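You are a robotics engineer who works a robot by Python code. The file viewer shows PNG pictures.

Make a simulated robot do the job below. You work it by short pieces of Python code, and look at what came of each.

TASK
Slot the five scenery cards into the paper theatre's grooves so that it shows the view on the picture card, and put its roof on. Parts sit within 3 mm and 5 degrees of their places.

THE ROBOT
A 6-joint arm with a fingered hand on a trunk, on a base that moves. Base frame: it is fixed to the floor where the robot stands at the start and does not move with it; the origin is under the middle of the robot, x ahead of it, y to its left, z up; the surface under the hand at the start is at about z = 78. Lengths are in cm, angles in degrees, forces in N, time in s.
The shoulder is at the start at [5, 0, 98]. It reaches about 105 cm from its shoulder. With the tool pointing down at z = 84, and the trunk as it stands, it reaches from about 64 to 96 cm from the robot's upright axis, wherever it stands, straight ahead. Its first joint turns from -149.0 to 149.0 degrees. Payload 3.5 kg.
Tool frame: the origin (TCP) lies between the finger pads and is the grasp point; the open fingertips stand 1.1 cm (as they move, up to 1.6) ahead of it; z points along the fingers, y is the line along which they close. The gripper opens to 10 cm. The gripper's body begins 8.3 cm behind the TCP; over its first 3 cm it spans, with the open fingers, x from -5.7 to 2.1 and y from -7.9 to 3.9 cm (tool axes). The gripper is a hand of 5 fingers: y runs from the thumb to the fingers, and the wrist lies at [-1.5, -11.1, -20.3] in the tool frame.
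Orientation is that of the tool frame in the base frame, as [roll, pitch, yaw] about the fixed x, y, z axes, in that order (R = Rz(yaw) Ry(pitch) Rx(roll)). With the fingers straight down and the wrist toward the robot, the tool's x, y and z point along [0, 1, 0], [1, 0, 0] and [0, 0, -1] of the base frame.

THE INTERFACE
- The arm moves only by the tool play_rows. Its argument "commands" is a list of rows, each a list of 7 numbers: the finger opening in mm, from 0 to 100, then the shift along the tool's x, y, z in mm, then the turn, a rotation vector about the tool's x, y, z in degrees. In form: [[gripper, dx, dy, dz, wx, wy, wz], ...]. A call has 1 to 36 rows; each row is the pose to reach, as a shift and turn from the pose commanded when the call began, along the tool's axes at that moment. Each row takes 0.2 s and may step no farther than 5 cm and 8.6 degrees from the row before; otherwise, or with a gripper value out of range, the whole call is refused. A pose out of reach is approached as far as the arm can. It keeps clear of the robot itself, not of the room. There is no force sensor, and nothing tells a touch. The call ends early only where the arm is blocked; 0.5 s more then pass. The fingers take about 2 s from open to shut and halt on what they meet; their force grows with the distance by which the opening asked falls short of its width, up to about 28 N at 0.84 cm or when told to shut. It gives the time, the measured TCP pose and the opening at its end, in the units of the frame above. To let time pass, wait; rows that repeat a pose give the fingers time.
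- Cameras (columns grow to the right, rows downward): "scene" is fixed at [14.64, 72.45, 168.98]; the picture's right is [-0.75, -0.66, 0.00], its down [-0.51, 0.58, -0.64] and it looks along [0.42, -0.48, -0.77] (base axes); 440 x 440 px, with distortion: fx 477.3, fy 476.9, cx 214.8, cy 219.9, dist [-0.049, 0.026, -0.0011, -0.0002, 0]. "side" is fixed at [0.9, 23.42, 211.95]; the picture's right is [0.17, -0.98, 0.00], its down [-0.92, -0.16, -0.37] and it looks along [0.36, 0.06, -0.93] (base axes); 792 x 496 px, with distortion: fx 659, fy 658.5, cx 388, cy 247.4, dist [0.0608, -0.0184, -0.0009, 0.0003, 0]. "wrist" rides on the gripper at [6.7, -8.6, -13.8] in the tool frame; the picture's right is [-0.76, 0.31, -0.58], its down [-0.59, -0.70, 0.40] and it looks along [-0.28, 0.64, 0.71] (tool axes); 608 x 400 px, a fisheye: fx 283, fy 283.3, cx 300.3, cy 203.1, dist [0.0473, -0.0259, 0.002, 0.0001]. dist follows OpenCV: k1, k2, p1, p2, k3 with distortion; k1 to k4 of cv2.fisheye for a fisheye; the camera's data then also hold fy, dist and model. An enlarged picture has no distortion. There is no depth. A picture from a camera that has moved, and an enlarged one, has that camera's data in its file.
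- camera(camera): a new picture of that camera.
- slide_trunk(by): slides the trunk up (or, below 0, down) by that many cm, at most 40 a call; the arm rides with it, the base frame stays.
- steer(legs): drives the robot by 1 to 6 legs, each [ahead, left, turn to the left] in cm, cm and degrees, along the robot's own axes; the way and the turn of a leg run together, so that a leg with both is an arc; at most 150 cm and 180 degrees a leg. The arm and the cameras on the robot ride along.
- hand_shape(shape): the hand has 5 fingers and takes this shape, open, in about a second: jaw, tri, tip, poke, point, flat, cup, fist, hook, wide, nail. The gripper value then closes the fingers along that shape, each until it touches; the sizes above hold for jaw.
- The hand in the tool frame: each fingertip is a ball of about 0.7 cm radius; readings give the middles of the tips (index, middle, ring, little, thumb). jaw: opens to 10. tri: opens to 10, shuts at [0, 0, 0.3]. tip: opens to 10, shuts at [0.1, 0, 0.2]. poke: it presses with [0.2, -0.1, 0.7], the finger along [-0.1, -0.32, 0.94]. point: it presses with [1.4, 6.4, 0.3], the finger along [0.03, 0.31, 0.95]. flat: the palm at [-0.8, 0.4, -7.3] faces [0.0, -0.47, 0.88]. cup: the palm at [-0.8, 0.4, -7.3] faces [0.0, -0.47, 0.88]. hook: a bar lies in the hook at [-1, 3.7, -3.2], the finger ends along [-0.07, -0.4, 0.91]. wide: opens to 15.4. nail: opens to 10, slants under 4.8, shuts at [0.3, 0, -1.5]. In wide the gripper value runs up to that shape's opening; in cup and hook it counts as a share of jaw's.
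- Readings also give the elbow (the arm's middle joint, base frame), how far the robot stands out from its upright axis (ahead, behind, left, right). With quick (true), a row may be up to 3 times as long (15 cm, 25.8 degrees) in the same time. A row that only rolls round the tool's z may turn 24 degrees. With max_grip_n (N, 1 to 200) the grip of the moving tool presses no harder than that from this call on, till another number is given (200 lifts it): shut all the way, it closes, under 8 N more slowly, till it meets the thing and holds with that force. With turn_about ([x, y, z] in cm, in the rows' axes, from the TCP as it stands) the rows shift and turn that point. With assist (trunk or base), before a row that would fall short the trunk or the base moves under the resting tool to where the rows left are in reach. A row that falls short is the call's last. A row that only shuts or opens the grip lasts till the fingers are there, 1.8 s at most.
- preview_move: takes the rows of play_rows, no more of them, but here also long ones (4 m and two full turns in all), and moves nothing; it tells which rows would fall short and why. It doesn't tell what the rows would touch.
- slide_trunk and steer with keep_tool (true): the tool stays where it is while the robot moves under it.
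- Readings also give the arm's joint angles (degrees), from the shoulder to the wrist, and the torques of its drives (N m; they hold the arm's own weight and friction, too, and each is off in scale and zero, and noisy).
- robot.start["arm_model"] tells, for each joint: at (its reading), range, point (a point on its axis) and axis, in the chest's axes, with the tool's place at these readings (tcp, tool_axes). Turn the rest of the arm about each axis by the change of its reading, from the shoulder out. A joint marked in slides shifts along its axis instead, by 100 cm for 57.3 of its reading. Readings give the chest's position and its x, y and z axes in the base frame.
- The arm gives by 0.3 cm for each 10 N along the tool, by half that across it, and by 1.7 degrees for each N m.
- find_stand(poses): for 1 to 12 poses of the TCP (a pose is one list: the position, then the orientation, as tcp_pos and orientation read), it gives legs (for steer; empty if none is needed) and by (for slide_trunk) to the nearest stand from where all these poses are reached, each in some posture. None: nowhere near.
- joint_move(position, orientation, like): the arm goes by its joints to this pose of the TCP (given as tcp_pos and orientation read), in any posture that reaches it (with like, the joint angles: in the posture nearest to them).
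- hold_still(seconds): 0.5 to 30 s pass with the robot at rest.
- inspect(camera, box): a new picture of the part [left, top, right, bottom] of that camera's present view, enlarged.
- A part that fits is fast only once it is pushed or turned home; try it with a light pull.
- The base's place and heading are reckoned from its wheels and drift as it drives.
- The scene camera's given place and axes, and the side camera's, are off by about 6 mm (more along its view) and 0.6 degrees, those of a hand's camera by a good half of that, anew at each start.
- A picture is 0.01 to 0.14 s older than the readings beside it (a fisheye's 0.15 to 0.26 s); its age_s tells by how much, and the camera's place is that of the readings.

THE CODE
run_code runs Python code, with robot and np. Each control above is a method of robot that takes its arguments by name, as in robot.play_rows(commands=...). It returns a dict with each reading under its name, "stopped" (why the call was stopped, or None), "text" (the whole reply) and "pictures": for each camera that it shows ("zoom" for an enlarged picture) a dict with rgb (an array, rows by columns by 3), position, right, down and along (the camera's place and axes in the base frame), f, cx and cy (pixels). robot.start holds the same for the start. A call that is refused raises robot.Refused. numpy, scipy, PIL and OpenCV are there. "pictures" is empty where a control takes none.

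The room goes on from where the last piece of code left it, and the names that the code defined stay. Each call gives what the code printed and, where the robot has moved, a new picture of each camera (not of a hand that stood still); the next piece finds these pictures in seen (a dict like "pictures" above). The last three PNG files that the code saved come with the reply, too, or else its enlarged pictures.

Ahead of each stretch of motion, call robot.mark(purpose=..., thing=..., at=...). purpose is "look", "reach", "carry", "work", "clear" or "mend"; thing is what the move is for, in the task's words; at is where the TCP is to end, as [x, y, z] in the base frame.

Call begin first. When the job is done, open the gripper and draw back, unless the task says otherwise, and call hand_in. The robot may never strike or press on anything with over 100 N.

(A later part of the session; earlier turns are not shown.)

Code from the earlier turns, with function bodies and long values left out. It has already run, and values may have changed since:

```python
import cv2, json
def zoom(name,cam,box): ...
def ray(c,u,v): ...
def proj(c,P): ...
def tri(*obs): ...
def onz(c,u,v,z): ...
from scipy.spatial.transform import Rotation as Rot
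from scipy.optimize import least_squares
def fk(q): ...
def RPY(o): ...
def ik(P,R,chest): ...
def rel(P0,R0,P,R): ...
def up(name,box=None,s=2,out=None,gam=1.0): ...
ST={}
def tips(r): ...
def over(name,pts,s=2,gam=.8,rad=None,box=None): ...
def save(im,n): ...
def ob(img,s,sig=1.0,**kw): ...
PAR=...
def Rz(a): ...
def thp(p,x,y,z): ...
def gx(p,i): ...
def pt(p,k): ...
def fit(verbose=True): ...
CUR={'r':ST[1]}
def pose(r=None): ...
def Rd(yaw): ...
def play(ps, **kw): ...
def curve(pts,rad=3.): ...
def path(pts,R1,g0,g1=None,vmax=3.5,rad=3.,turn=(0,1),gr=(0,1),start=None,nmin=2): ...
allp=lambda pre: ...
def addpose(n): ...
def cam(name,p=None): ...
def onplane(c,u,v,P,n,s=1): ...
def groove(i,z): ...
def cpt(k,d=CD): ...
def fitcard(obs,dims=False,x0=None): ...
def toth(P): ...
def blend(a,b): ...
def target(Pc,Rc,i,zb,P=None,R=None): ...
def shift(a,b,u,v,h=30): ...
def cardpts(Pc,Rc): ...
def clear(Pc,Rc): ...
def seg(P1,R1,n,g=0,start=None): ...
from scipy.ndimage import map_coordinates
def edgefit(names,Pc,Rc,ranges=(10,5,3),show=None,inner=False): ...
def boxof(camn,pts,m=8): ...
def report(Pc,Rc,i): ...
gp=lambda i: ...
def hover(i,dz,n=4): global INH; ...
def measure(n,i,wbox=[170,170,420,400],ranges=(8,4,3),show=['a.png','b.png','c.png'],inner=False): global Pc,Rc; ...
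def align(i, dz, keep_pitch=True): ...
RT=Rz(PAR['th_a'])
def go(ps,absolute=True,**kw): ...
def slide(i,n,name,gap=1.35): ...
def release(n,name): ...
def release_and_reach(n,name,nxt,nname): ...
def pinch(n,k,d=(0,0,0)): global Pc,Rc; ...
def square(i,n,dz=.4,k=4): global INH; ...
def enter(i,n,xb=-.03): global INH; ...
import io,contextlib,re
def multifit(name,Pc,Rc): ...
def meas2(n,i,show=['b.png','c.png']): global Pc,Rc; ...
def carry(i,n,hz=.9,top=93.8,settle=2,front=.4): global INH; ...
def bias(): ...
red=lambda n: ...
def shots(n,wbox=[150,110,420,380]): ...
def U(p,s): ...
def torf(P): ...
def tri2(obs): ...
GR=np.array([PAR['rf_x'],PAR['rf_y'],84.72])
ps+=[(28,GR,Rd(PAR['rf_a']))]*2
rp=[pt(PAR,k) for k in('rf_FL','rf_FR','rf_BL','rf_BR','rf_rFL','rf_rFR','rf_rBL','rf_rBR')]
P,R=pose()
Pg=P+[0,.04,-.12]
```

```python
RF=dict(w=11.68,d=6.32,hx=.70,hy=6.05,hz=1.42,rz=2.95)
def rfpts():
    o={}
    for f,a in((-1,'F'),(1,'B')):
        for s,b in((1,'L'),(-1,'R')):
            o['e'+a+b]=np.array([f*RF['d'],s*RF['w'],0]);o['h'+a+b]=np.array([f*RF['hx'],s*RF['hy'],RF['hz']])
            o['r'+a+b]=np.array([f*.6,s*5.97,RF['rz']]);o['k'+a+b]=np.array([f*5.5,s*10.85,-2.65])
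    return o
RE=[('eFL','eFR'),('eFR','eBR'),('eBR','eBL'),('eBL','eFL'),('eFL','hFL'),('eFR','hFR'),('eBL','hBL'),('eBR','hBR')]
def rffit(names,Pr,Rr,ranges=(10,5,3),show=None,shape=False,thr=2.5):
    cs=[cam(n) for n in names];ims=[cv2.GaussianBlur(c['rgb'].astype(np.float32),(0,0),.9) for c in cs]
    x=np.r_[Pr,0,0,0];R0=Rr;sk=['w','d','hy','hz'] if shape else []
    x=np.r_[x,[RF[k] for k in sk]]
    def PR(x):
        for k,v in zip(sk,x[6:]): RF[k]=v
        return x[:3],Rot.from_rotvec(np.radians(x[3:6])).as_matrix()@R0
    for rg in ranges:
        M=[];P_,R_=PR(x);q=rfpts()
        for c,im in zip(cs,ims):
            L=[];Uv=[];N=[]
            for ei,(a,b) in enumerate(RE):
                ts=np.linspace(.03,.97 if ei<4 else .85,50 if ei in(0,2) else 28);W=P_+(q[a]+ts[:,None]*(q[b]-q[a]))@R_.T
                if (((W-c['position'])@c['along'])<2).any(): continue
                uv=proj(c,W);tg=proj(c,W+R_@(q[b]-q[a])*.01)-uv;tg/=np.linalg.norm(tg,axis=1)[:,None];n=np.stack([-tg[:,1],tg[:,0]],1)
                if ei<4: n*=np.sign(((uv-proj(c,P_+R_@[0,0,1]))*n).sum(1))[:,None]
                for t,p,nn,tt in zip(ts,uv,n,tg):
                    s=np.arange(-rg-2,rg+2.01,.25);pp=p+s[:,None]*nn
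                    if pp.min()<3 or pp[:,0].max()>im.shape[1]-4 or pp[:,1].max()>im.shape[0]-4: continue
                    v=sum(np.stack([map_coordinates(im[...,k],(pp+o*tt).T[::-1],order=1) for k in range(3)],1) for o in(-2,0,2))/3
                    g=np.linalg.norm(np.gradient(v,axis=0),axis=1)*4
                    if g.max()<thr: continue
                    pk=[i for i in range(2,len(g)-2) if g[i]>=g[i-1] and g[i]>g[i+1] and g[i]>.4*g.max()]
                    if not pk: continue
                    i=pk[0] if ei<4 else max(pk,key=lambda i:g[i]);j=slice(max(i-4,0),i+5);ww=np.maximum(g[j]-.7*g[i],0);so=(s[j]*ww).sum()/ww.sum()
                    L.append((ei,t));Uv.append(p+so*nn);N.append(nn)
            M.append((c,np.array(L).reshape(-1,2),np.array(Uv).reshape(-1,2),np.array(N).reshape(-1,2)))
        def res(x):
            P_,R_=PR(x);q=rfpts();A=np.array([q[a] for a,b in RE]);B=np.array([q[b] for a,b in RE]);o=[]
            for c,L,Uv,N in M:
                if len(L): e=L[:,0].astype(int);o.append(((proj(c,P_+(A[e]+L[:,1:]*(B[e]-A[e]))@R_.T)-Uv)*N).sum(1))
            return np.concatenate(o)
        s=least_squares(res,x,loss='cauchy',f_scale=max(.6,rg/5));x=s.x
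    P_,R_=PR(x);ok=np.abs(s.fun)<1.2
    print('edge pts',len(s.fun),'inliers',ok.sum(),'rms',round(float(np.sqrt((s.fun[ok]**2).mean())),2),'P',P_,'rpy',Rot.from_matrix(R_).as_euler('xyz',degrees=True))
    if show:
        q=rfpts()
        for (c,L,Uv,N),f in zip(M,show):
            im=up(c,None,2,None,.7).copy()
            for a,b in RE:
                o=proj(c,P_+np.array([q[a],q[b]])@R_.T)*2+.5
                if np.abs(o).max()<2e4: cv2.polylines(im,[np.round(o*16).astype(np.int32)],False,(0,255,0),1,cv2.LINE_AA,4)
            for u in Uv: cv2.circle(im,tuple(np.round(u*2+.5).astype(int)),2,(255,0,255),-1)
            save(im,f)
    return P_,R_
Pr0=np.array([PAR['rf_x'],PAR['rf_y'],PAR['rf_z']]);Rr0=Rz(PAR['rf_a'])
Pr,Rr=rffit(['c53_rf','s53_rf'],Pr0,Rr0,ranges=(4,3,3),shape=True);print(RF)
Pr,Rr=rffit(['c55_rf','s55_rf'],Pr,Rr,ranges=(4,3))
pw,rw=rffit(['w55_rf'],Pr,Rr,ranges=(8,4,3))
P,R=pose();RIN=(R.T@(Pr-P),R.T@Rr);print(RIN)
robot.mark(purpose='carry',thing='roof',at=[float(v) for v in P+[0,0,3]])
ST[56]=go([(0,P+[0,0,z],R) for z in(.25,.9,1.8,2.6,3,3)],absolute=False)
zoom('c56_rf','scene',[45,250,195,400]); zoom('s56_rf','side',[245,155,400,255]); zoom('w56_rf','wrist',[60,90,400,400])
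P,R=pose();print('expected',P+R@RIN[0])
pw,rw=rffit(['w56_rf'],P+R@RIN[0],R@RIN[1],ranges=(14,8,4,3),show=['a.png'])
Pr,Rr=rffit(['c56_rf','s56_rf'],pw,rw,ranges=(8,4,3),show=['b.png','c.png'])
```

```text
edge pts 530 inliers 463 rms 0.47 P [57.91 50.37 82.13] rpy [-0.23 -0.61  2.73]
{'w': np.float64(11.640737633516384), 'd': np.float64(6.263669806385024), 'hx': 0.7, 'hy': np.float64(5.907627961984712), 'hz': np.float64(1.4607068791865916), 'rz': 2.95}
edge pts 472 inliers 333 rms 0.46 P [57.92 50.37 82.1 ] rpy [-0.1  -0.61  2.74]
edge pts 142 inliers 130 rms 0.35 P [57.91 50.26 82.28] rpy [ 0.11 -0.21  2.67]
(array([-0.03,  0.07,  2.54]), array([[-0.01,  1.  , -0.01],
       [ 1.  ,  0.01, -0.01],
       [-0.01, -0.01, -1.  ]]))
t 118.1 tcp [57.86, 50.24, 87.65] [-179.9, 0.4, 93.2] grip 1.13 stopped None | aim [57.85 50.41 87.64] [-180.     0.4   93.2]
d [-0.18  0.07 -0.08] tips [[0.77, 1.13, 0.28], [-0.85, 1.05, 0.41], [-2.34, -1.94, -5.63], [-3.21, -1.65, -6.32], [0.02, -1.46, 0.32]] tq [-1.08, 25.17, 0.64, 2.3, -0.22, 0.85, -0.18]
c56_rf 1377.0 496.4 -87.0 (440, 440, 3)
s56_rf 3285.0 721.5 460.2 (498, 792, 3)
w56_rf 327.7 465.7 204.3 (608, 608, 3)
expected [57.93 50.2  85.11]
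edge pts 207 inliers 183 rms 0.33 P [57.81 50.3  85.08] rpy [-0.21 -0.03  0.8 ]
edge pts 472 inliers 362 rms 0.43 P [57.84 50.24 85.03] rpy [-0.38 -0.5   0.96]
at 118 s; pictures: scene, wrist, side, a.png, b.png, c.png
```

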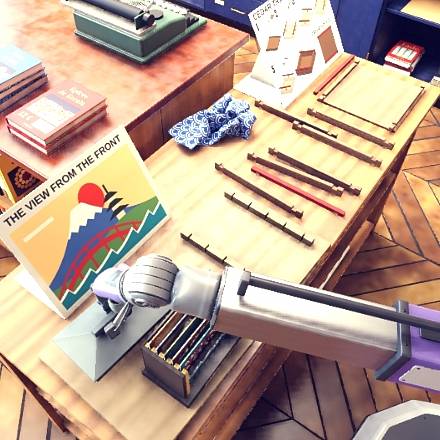

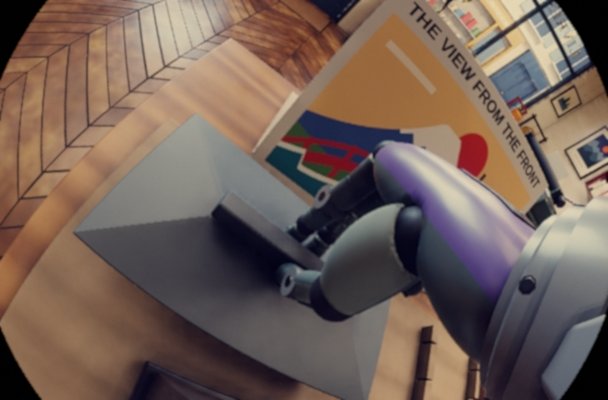

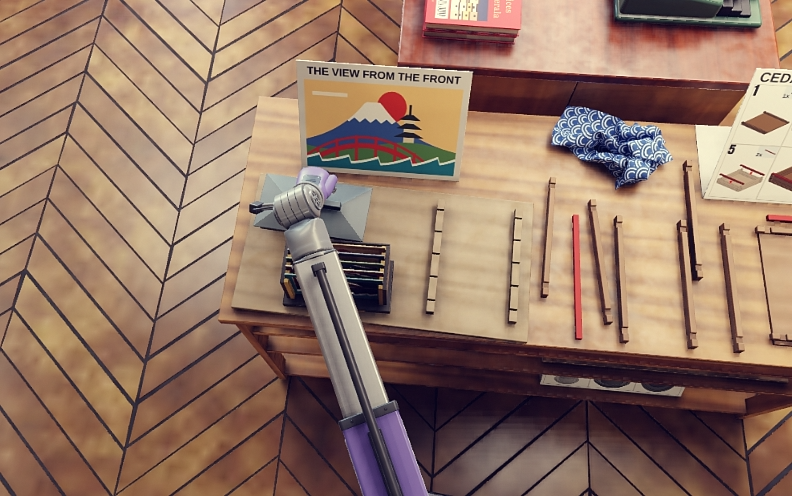

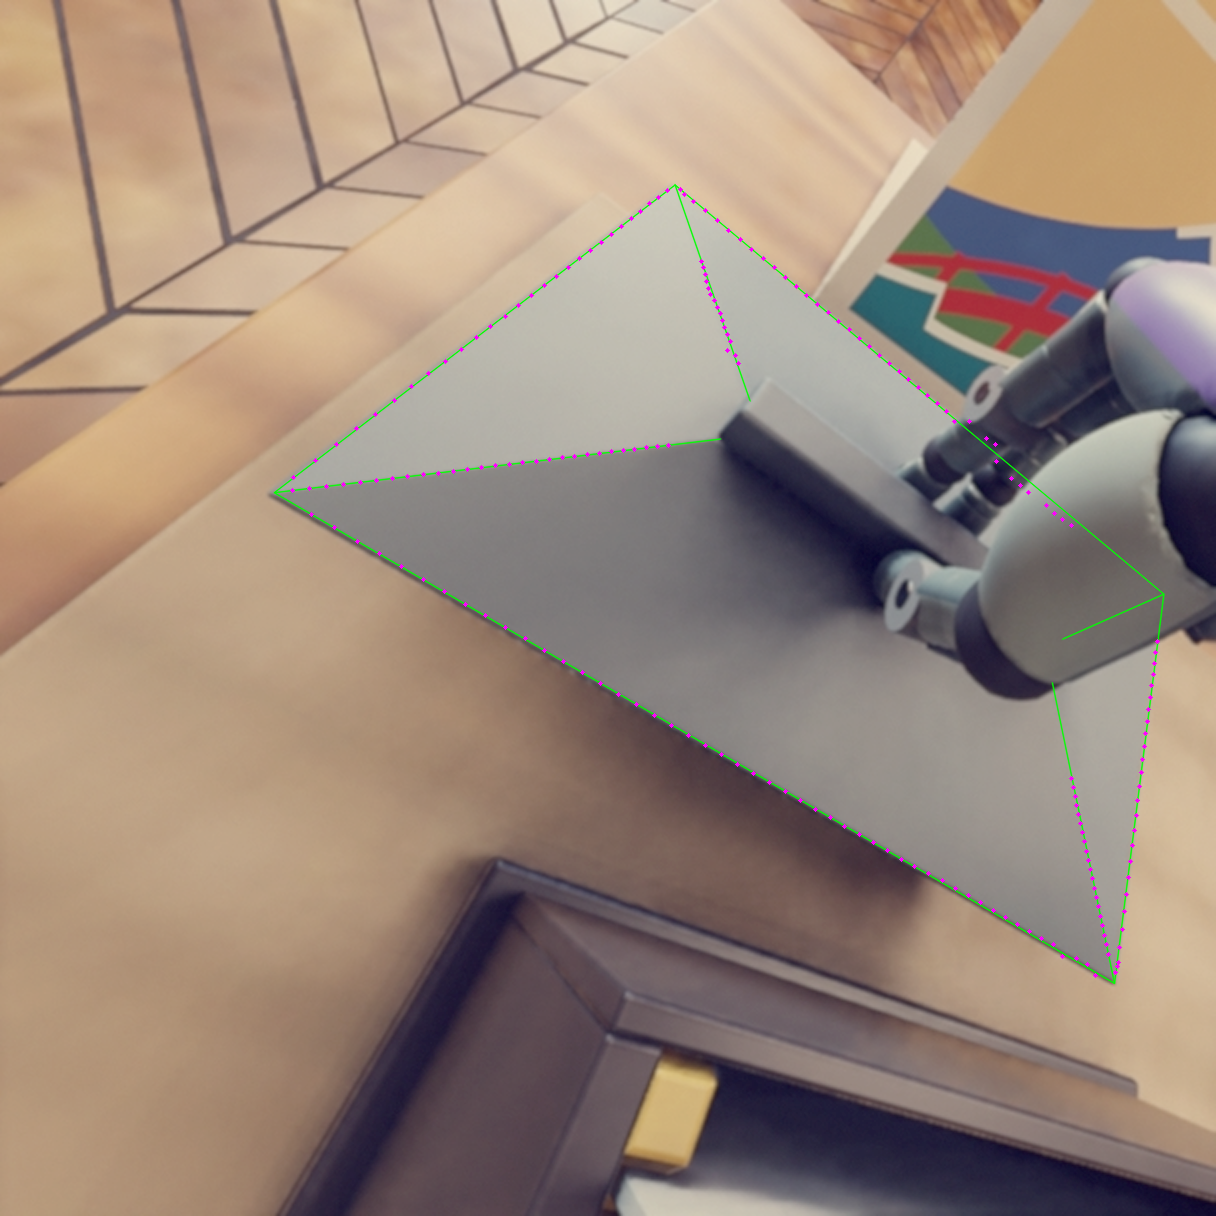

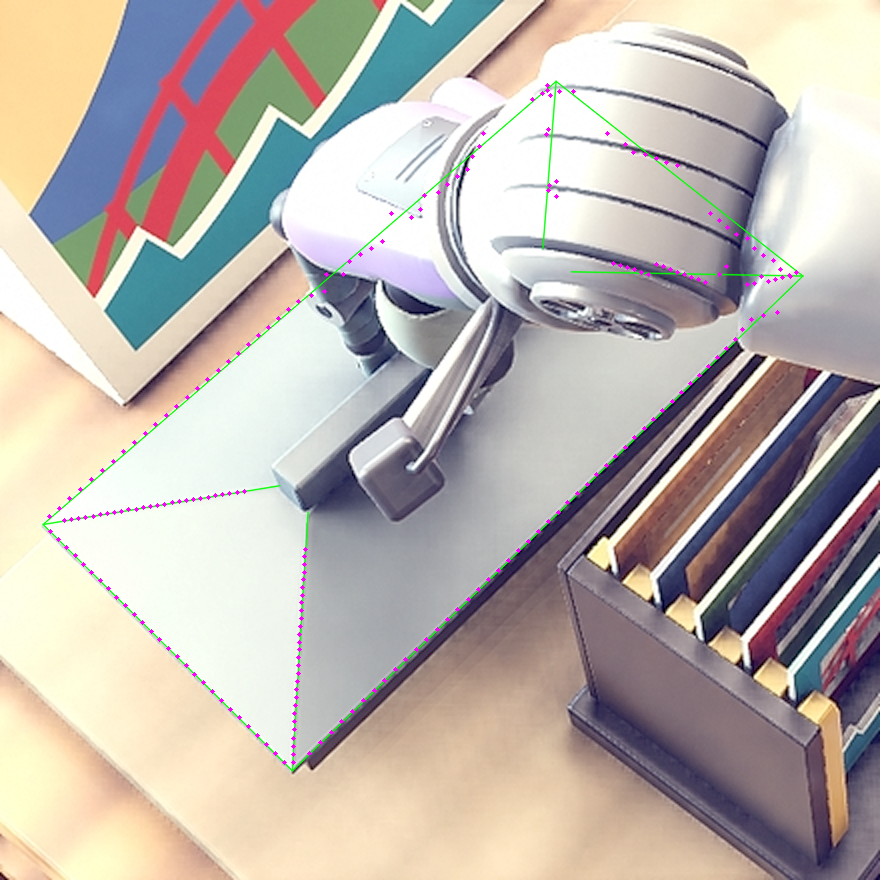

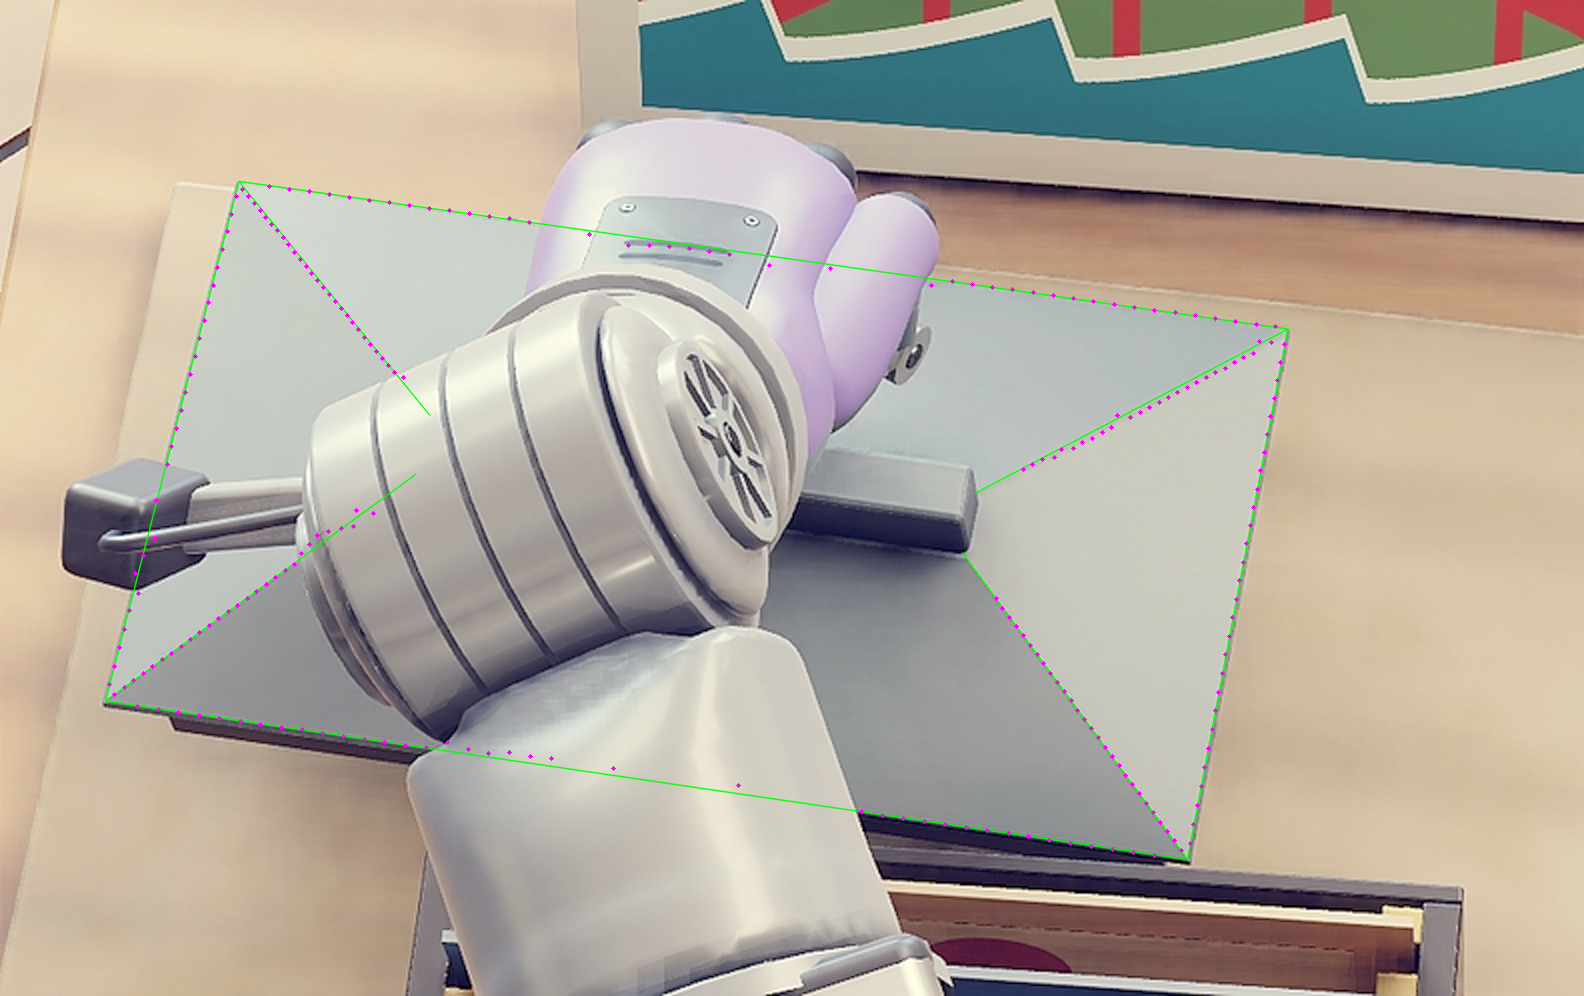

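```python
RB=Rot.from_euler('xyz',[-.15,-.58,-.1],degrees=True).as_matrix()   # what the fit reads for a level roof
def rtarget(Pr,Rr,z,x=.1,y=0):
    P,R=pose();D=RT@(Rr@RB.T).T
    return thp(PAR,x,y,z)+D@(P-Pr),D@R
def rrep(Pr,Rr,b=True):
    Rt=Rr@RB.T if b else Rr;q=rfpts()
    print('  vs theatre: centre',(toth(Pr)[0]).round(2),'rpy',Rot.from_matrix(RT.T@Rt).as_euler('xyz',degrees=True).round(2),'skirt',{k:toth(Pr+Rt@q[k])[0].round(2).tolist() for k in('kFL','kFR','kBL','kBR')})
def rmeas(n,show=True):
    global Pr,Rr,RIN
    zoom(f'c{n}_rf','scene',[112,250,272,410]); zoom(f's{n}_rf','side',[258,208,412,330]); zoom(f'w{n}_rf','wrist',[60,90,400,400])
    P,R=pose()
    pw,rw=rffit([f'w{n}_rf'],P+R@RIN[0],R@RIN[1],ranges=(14,8,4,3),show=['a.png'] if show else None);rrep(pw,rw,False)
    Pr,Rr=rffit([f'c{n}_rf',f's{n}_rf'],pw,rw,ranges=(8,4,3),show=['b.png','c.png'] if show else None);rrep(Pr,Rr)
    RIN=(R.T@(Pr-P),R.T@Rr)
P,R=pose();RIN=(R.T@(Pr-P),R.T@Rr)
P1,R1=rtarget(Pr,Rr,95.75)
print(P1,Rot.from_matrix(R1).as_euler('xyz',degrees=True))
robot.mark(purpose='carry',thing='roof',at=[float(v) for v in P1])
zt=P1[2]+.9
ps=path([[P[0],P[1],zt],[P1[0]+1.5,P1[1]+.9,zt],P1],R1,0,vmax=2.8,rad=[4.5,1.5],turn=(.3,.85))
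ps+=ps[-1:]*2
for g,p,r in ps: print(p.round(1),end='; ')
ST[57]=go(ps,absolute=False)
rmeas(57)
```

```text
[44.02 42.14 98.37] [-179.99    0.18   98.  ]
[57.9 50.2 88. ]; [57.9 50.2 89.1]; [57.9 50.2 90.7]; [57.9 50.2 92.8]; [57.8 50.2 95.3]; [57.2 49.8 97.8]; [55.1 48.7 99.1]; [52.8 47.3 99.3]; [50.4 45.9 99.3]; [48.3 44.7 99.3]; [46.5 43.6 99.3]; [45.2 42.8 99. ]; [44.3 42.3 98.5]; [44.  42.1 98.4]; [44.  42.1 98.4]; [44.  42.1 98.4]; t 121.5 tcp [44.16, 42.2, 98.32] [179.9, 0.0, 97.9] grip 1.13 stopped None | aim [44.02 42.14 98.37] [-179.99    0.18   98.  ]
d [-0.31  0.01 -0.02] tips [[0.77, 1.13, 0.28], [-0.85, 1.05, 0.41], [-2.34, -1.94, -5.63], [-3.21, -1.65, -6.32], [0.02, -1.46, 0.32]] tq [-0.66, 19.56, 0.57, 7.87, -0.1, 0.9, -0.16]
c57_rf 1295.1 282.4 -81.8 (440, 440, 3)
s57_rf 2690.9 611.7 160.9 (498, 792, 3)
w57_rf 327.7 465.7 204.3 (608, 608, 3)
edge pts 217 inliers 182 rms 0.44 P [44.04 42.09 95.74] rpy [ 0.01 -0.17  5.42]
  vs theatre: centre [ 0.13 -0.06 95.74] rpy [ 0.01 -0.17 -0.43] skirt {'kFL': [-5.28, 10.83, 93.08], 'kFR': [-5.44, -10.87, 93.08], 'kBL': [5.72, 10.75, 93.11], 'kBR': [5.56, -10.95, 93.11]}
edge pts 490 inliers 350 rms 0.43 P [44.09 42.21 95.58] rpy [ 0.49 -0.81  5.74]
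  vs theatre: centre [ 0.19  0.06 95.58] rpy [ 0.64 -0.23 -0.  ] skirt {'kFL': [-5.3, 10.94, 93.03], 'kFR': [-5.3, -10.76, 92.79], 'kBL': [5.7, 10.94, 93.08], 'kBR': [5.7, -10.76, 92.84]}
at 122 s; pictures: scene, wrist, side, a.png, b.png, c.png
```

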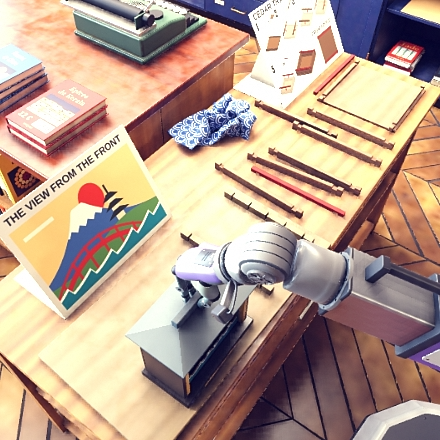

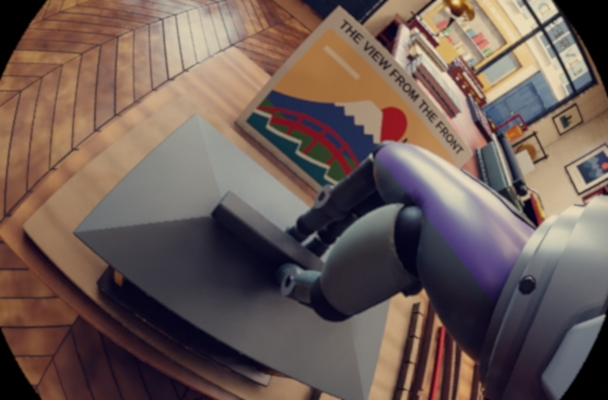

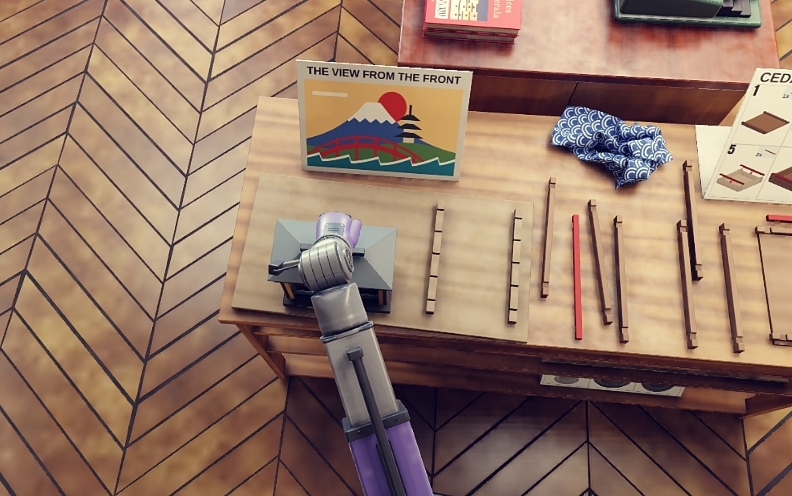

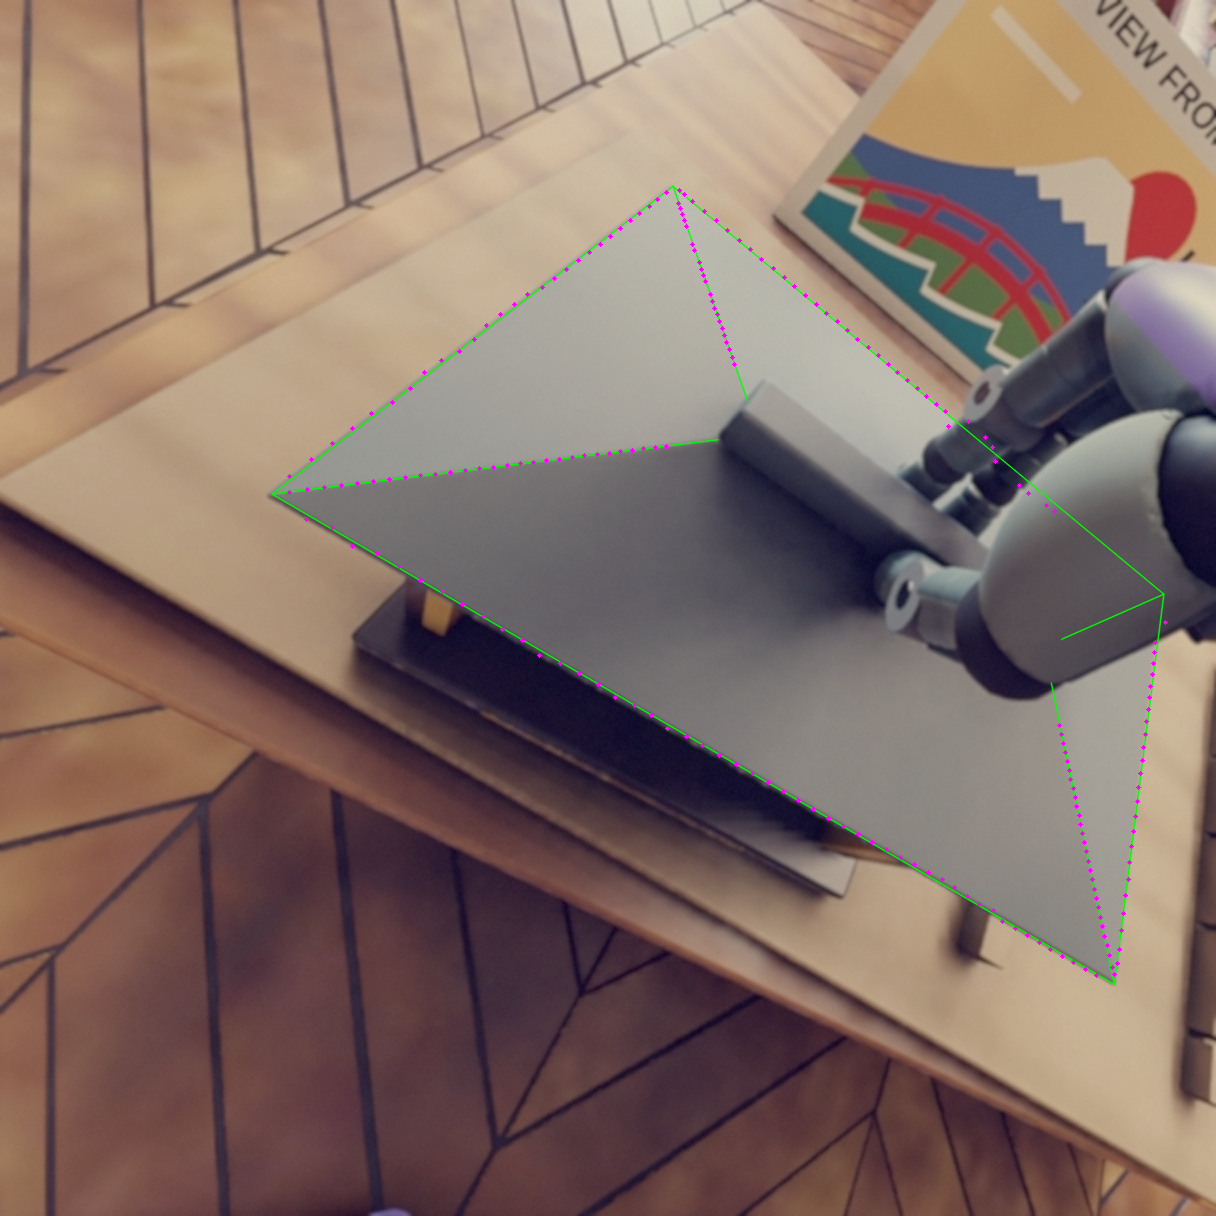

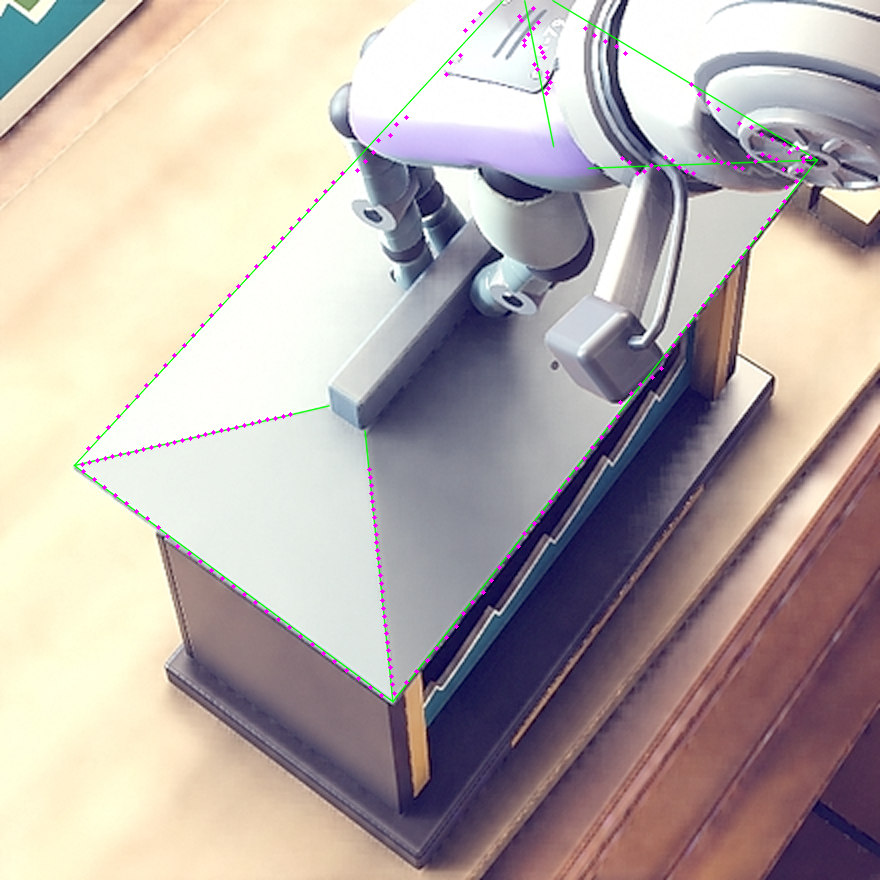

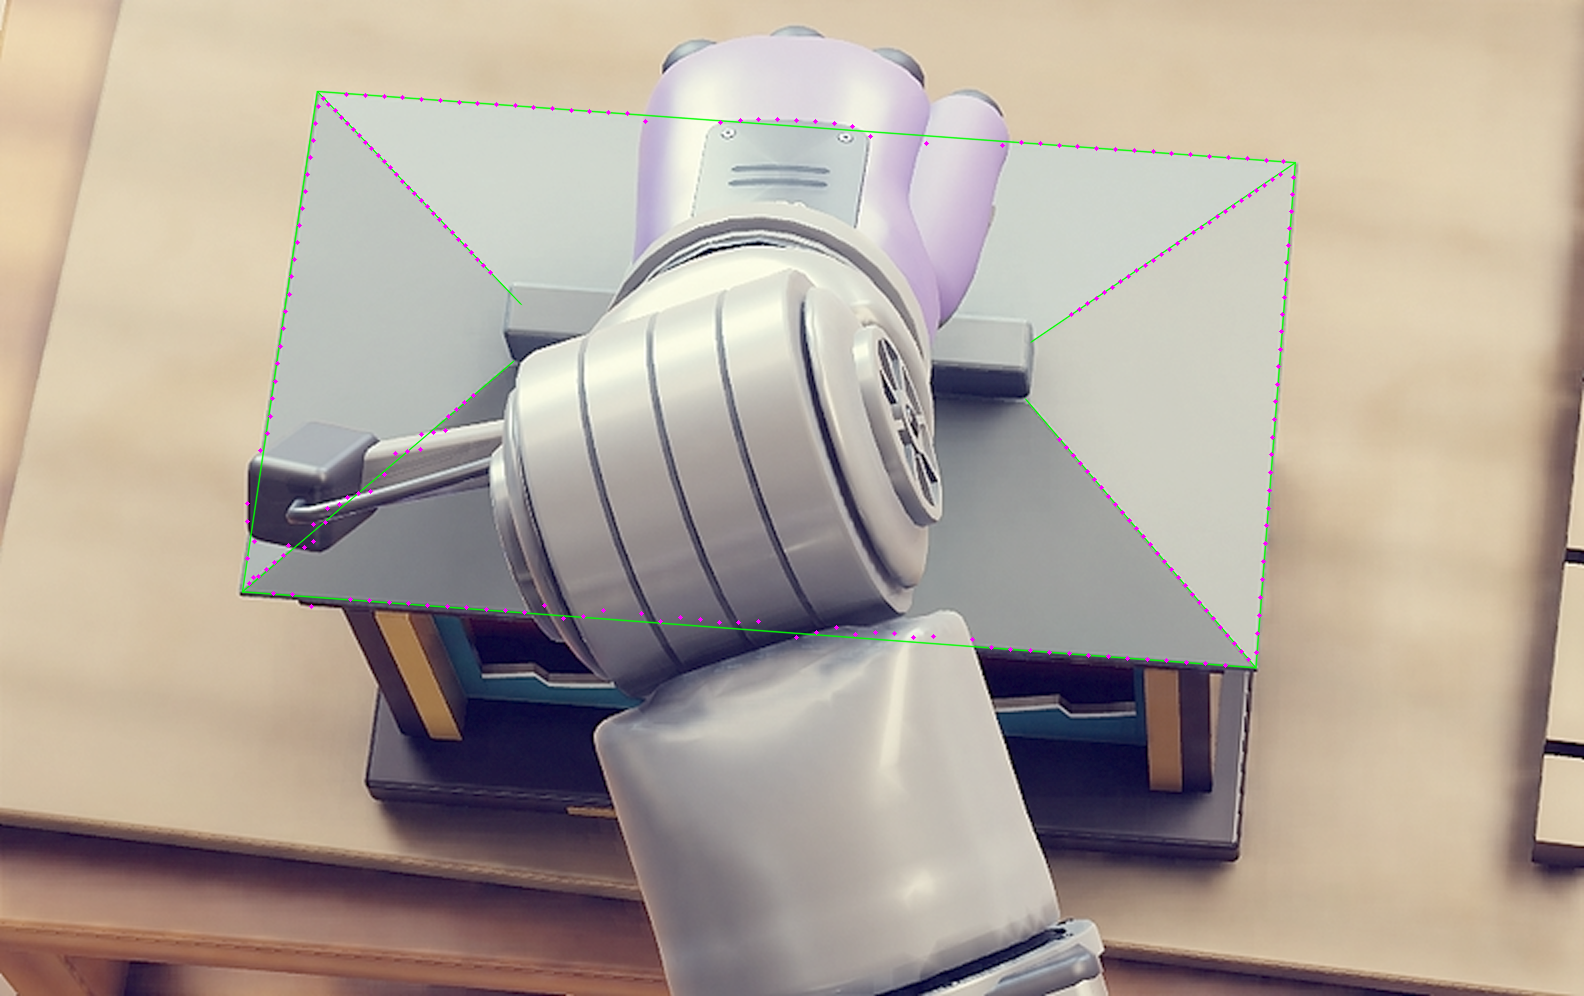

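```python
P,R=pose()
P1=P+RT@[-.03,0,-2.1]
robot.mark(purpose='carry',thing='roof',at=[float(v) for v in P1])
ps=seg(P1,R,6);ps+=ps[-1:]
ST[58]=go(ps,absolute=False)
rmeas(58)
```

```text
t 123.3 tcp [44.2, 42.16, 96.17] [179.9, 0.0, 97.9] grip 1.13 stopped None | aim [44.13 42.2  96.22] [179.9   0.   97.9]
d [-0.38  0.05  0.03] tips [[0.77, 1.13, 0.28], [-0.85, 1.05, 0.41], [-2.34, -1.94, -5.63], [-3.21, -1.65, -6.32], [0.02, -1.46, 0.32]] tq [-1.24, 19.86, 0.47, 6.82, -0.11, 0.95, -0.17]
c58_rf 1295.1 282.4 -81.8 (440, 440, 3)
s58_rf 2690.9 611.7 160.9 (498, 792, 3)
w58_rf 327.7 465.7 204.3 (608, 608, 3)
edge pts 206 inliers 175 rms 0.38 P [43.94 42.05 93.64] rpy [-0.   -0.16  5.42]
  vs theatre: centre [ 0.03 -0.09 93.64] rpy [-0.   -0.16 -0.43] skirt {'kFL': [-5.38, 10.8, 90.97], 'kFR': [-5.55, -10.9, 90.97], 'kBL': [5.62, 10.72, 91.0], 'kBR': [5.45, -10.98, 91.0]}
edge pts 503 inliers 384 rms 0.45 P [44.12 42.13 93.54] rpy [ 0.33 -0.75  5.72]
  vs theatre: centre [ 0.22 -0.02 93.54] rpy [ 0.48 -0.17 -0.03] skirt {'kFL': [-5.27, 10.85, 90.97], 'kFR': [-5.28, -10.85, 90.78], 'kBL': [5.73, 10.85, 91.0], 'kBR': [5.72, -10.85, 90.82]}
at 123 s; pictures: scene, wrist, side, a.png, b.png, c.png
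```

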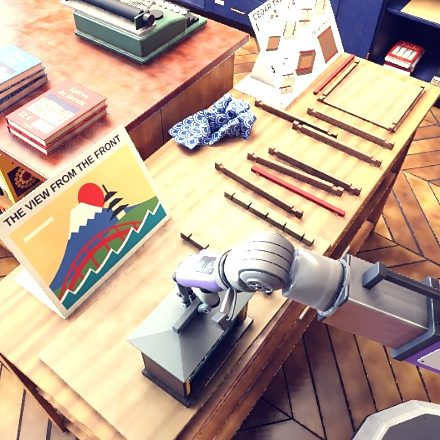

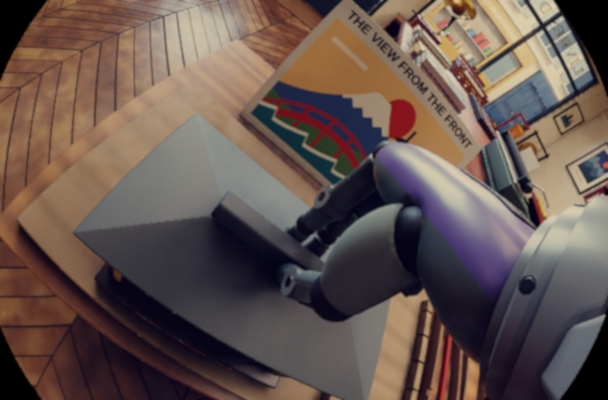

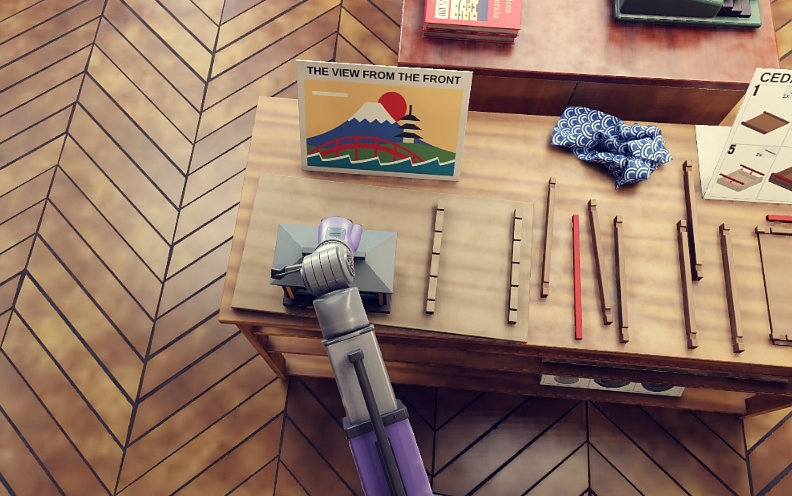

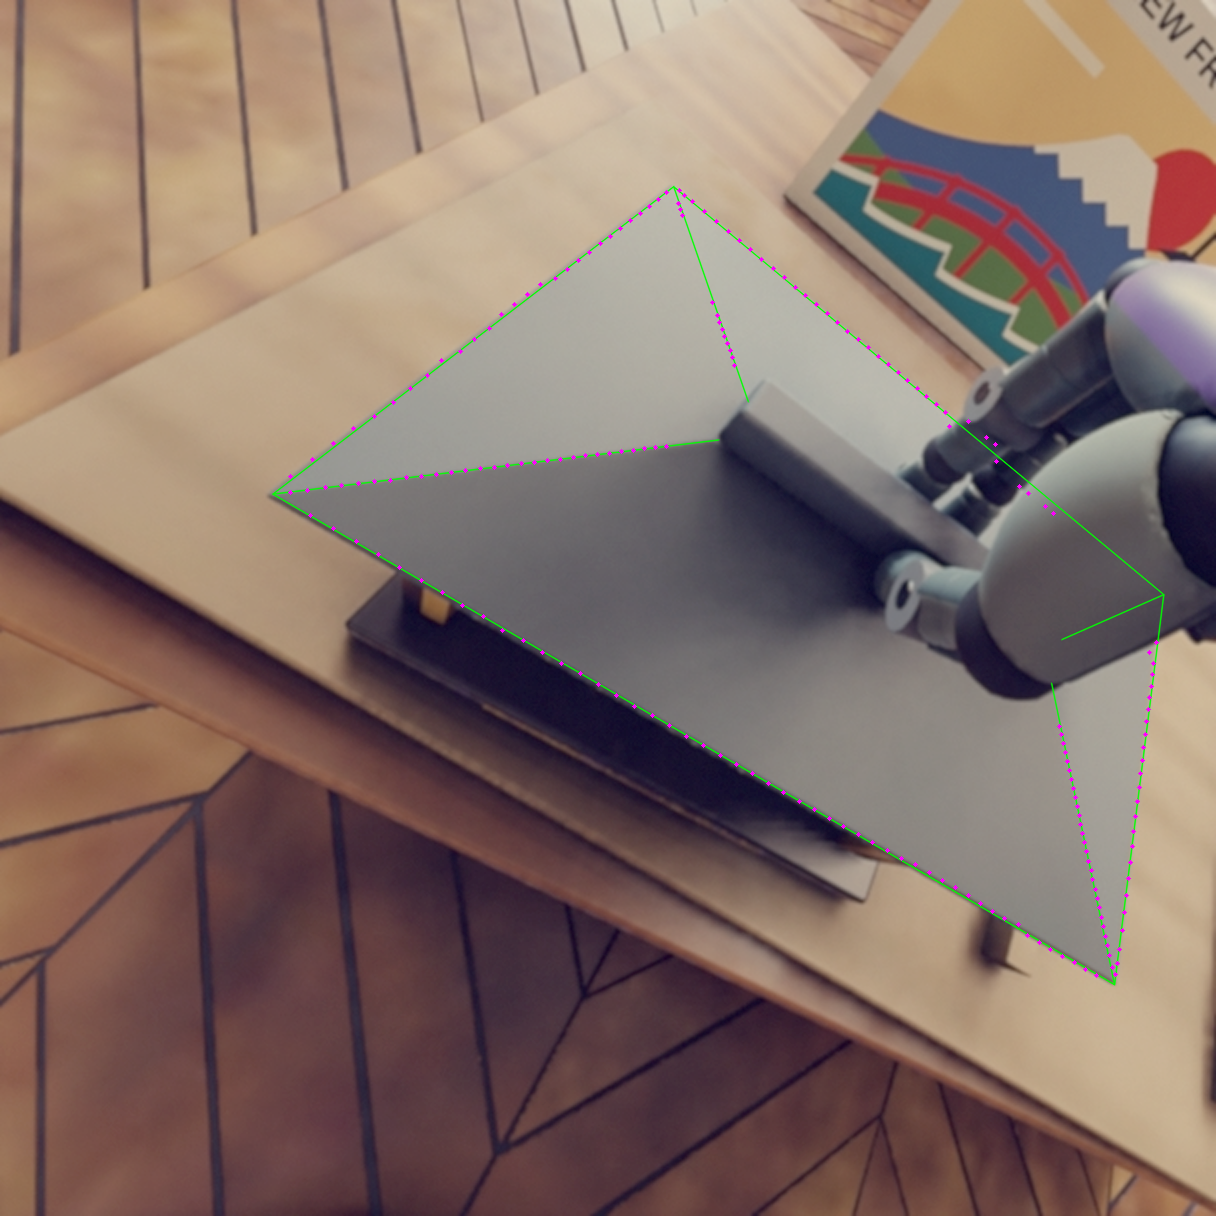

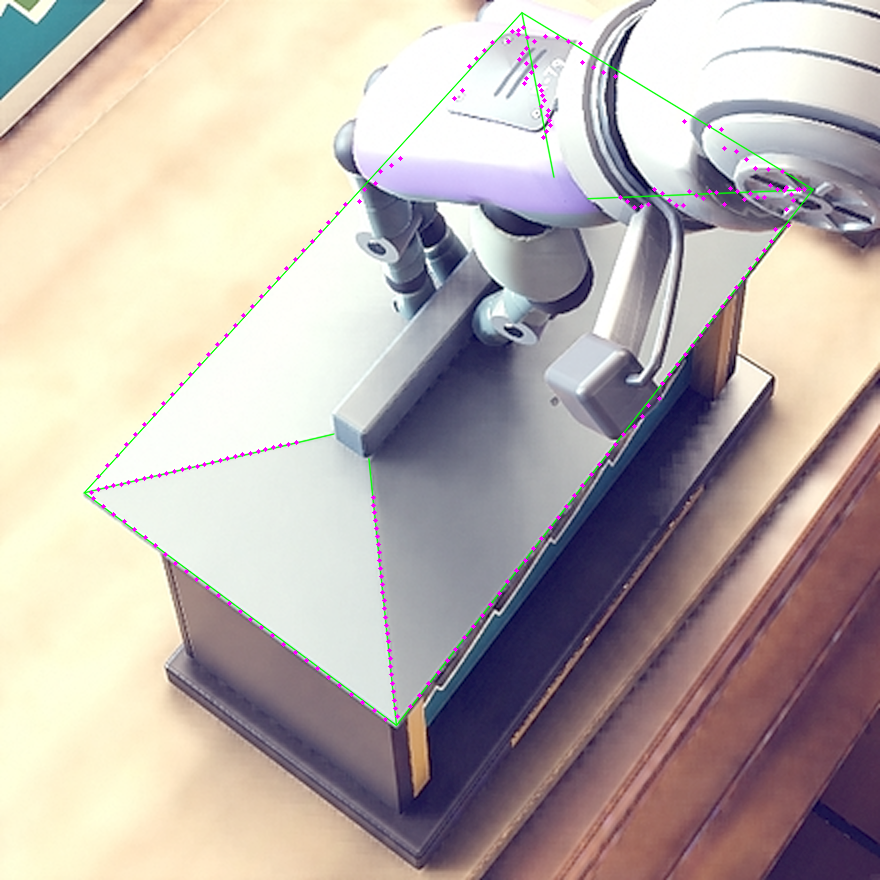

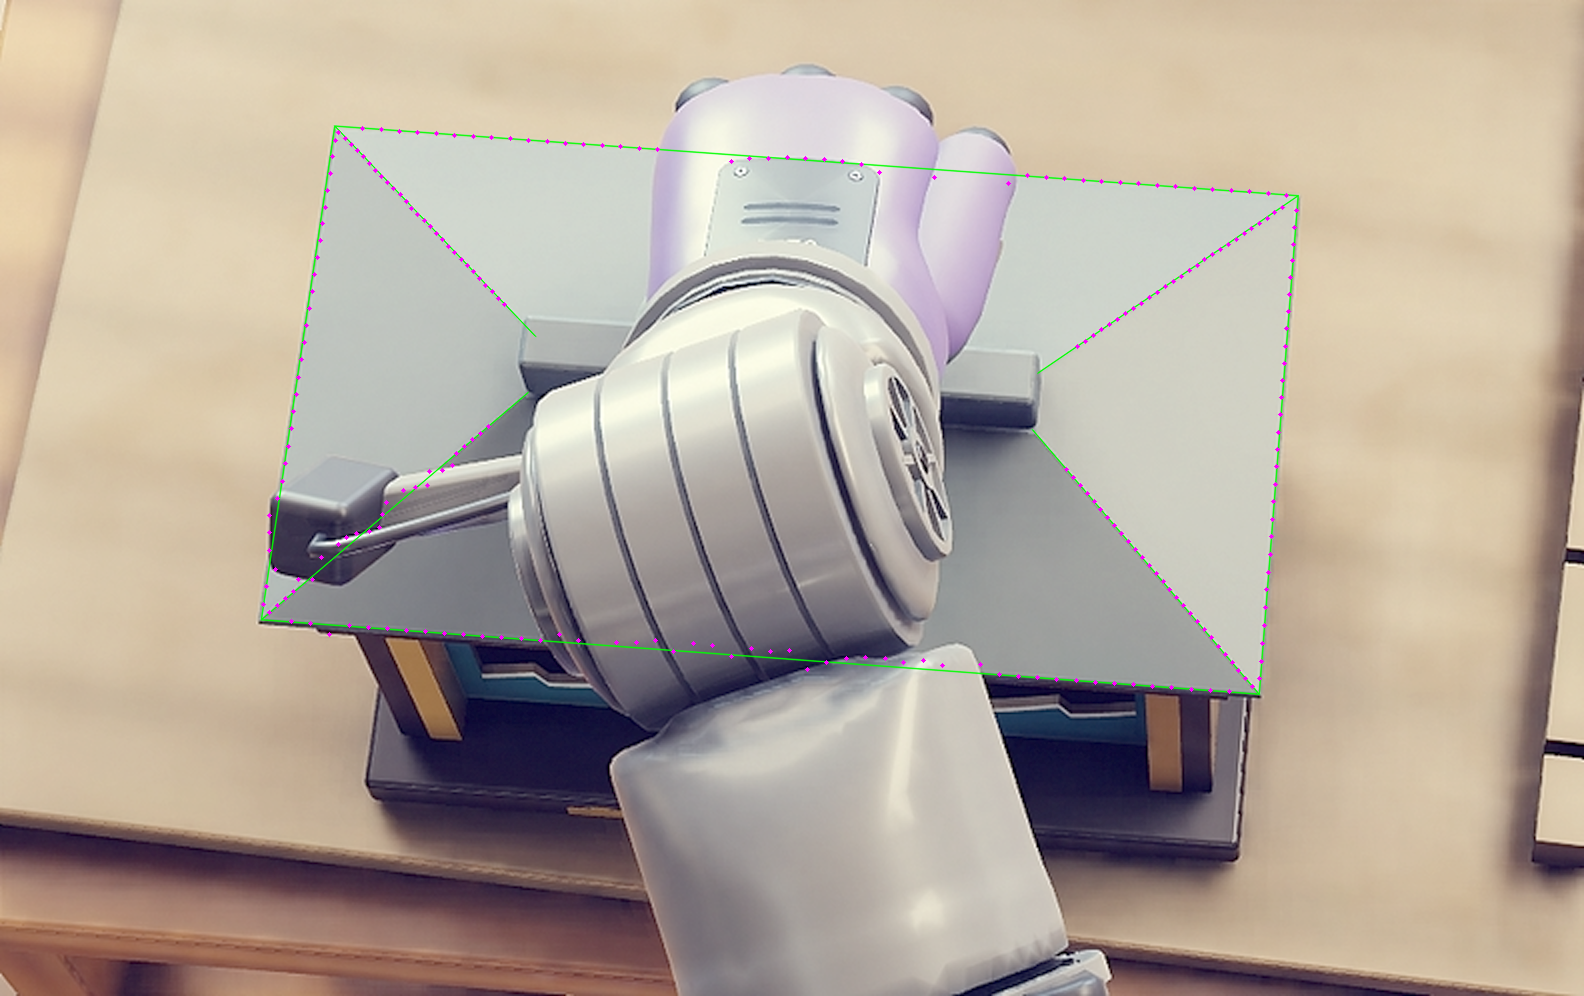

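```python
def inhand(n):
    P,R=pose();f=io.StringIO()
    with contextlib.redirect_stdout(f): pw,rw=rffit([f'w{n}_rf'],P+R@RIN[0],R@RIN[1],ranges=(14,8,4,3))
    print('in hand',(R.T@(pw-P)).round(2),Rot.from_matrix((R.T@rw)@np.array([[0,1,0],[1,0,0],[0,0,-1]])).as_rotvec(degrees=True).round(2))
inhand(58)
P,R=pose()
P1=P+RT@[-.06,.03,-.8]
robot.mark(purpose='carry',thing='roof',at=[float(v) for v in P1])
ps=seg(P1,R,5);ps+=ps[-1:]
ST[59]=go(ps,absolute=False)
rmeas(59);inhand(59)
```

```text
in hand [-0.08 -0.27  2.53] [-0.06 -0.01  2.48]
t 124.6 tcp [44.04, 42.3, 95.37] [179.9, 0.1, 97.8] grip 1.13 stopped None | aim [44.14 42.18 95.37] [179.9   0.   97.9]
d [-0.29 -0.07  0.03] tips [[0.77, 1.13, 0.28], [-0.85, 1.05, 0.41], [-2.34, -1.94, -5.63], [-3.21, -1.65, -6.32], [0.02, -1.46, 0.32]] tq [-1.1, 18.66, 0.04, 7.22, -0.04, 1.05, -0.16]
c59_rf 1295.1 282.4 -81.8 (440, 440, 3)
s59_rf 2690.9 611.7 160.9 (498, 792, 3)
w59_rf 327.7 465.7 204.3 (608, 608, 3)
edge pts 223 inliers 191 rms 0.42 P [44.06 42.01 92.81] rpy [-0.9  -0.39  6.42]
  vs theatre: centre [ 0.14 -0.14 92.81] rpy [-0.9  -0.39  0.57] skirt {'kFL': [-5.45, 10.61, 89.95], 'kFR': [-5.24, -11.09, 90.29], 'kBL': [5.55, 10.72, 90.03], 'kBR': [5.76, -10.98, 90.37]}
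edge pts 496 inliers 373 rms 0.41 P [44.08 42.2  92.73] rpy [ 0.1  -0.98  6.44]
  vs theatre: centre [ 0.18  0.05 92.73] rpy [ 0.25 -0.4   0.69] skirt {'kFL': [-5.44, 10.85, 90.09], 'kFR': [-5.17, -10.85, 90.0], 'kBL': [5.56, 10.98, 90.17], 'kBR': [5.82, -10.72, 90.07]}
in hand [-0.29 -0.03  2.56] [-0.27 -0.81  1.38]
at 125 s; pictures: scene, wrist, side, a.png, b.png, c.png
```

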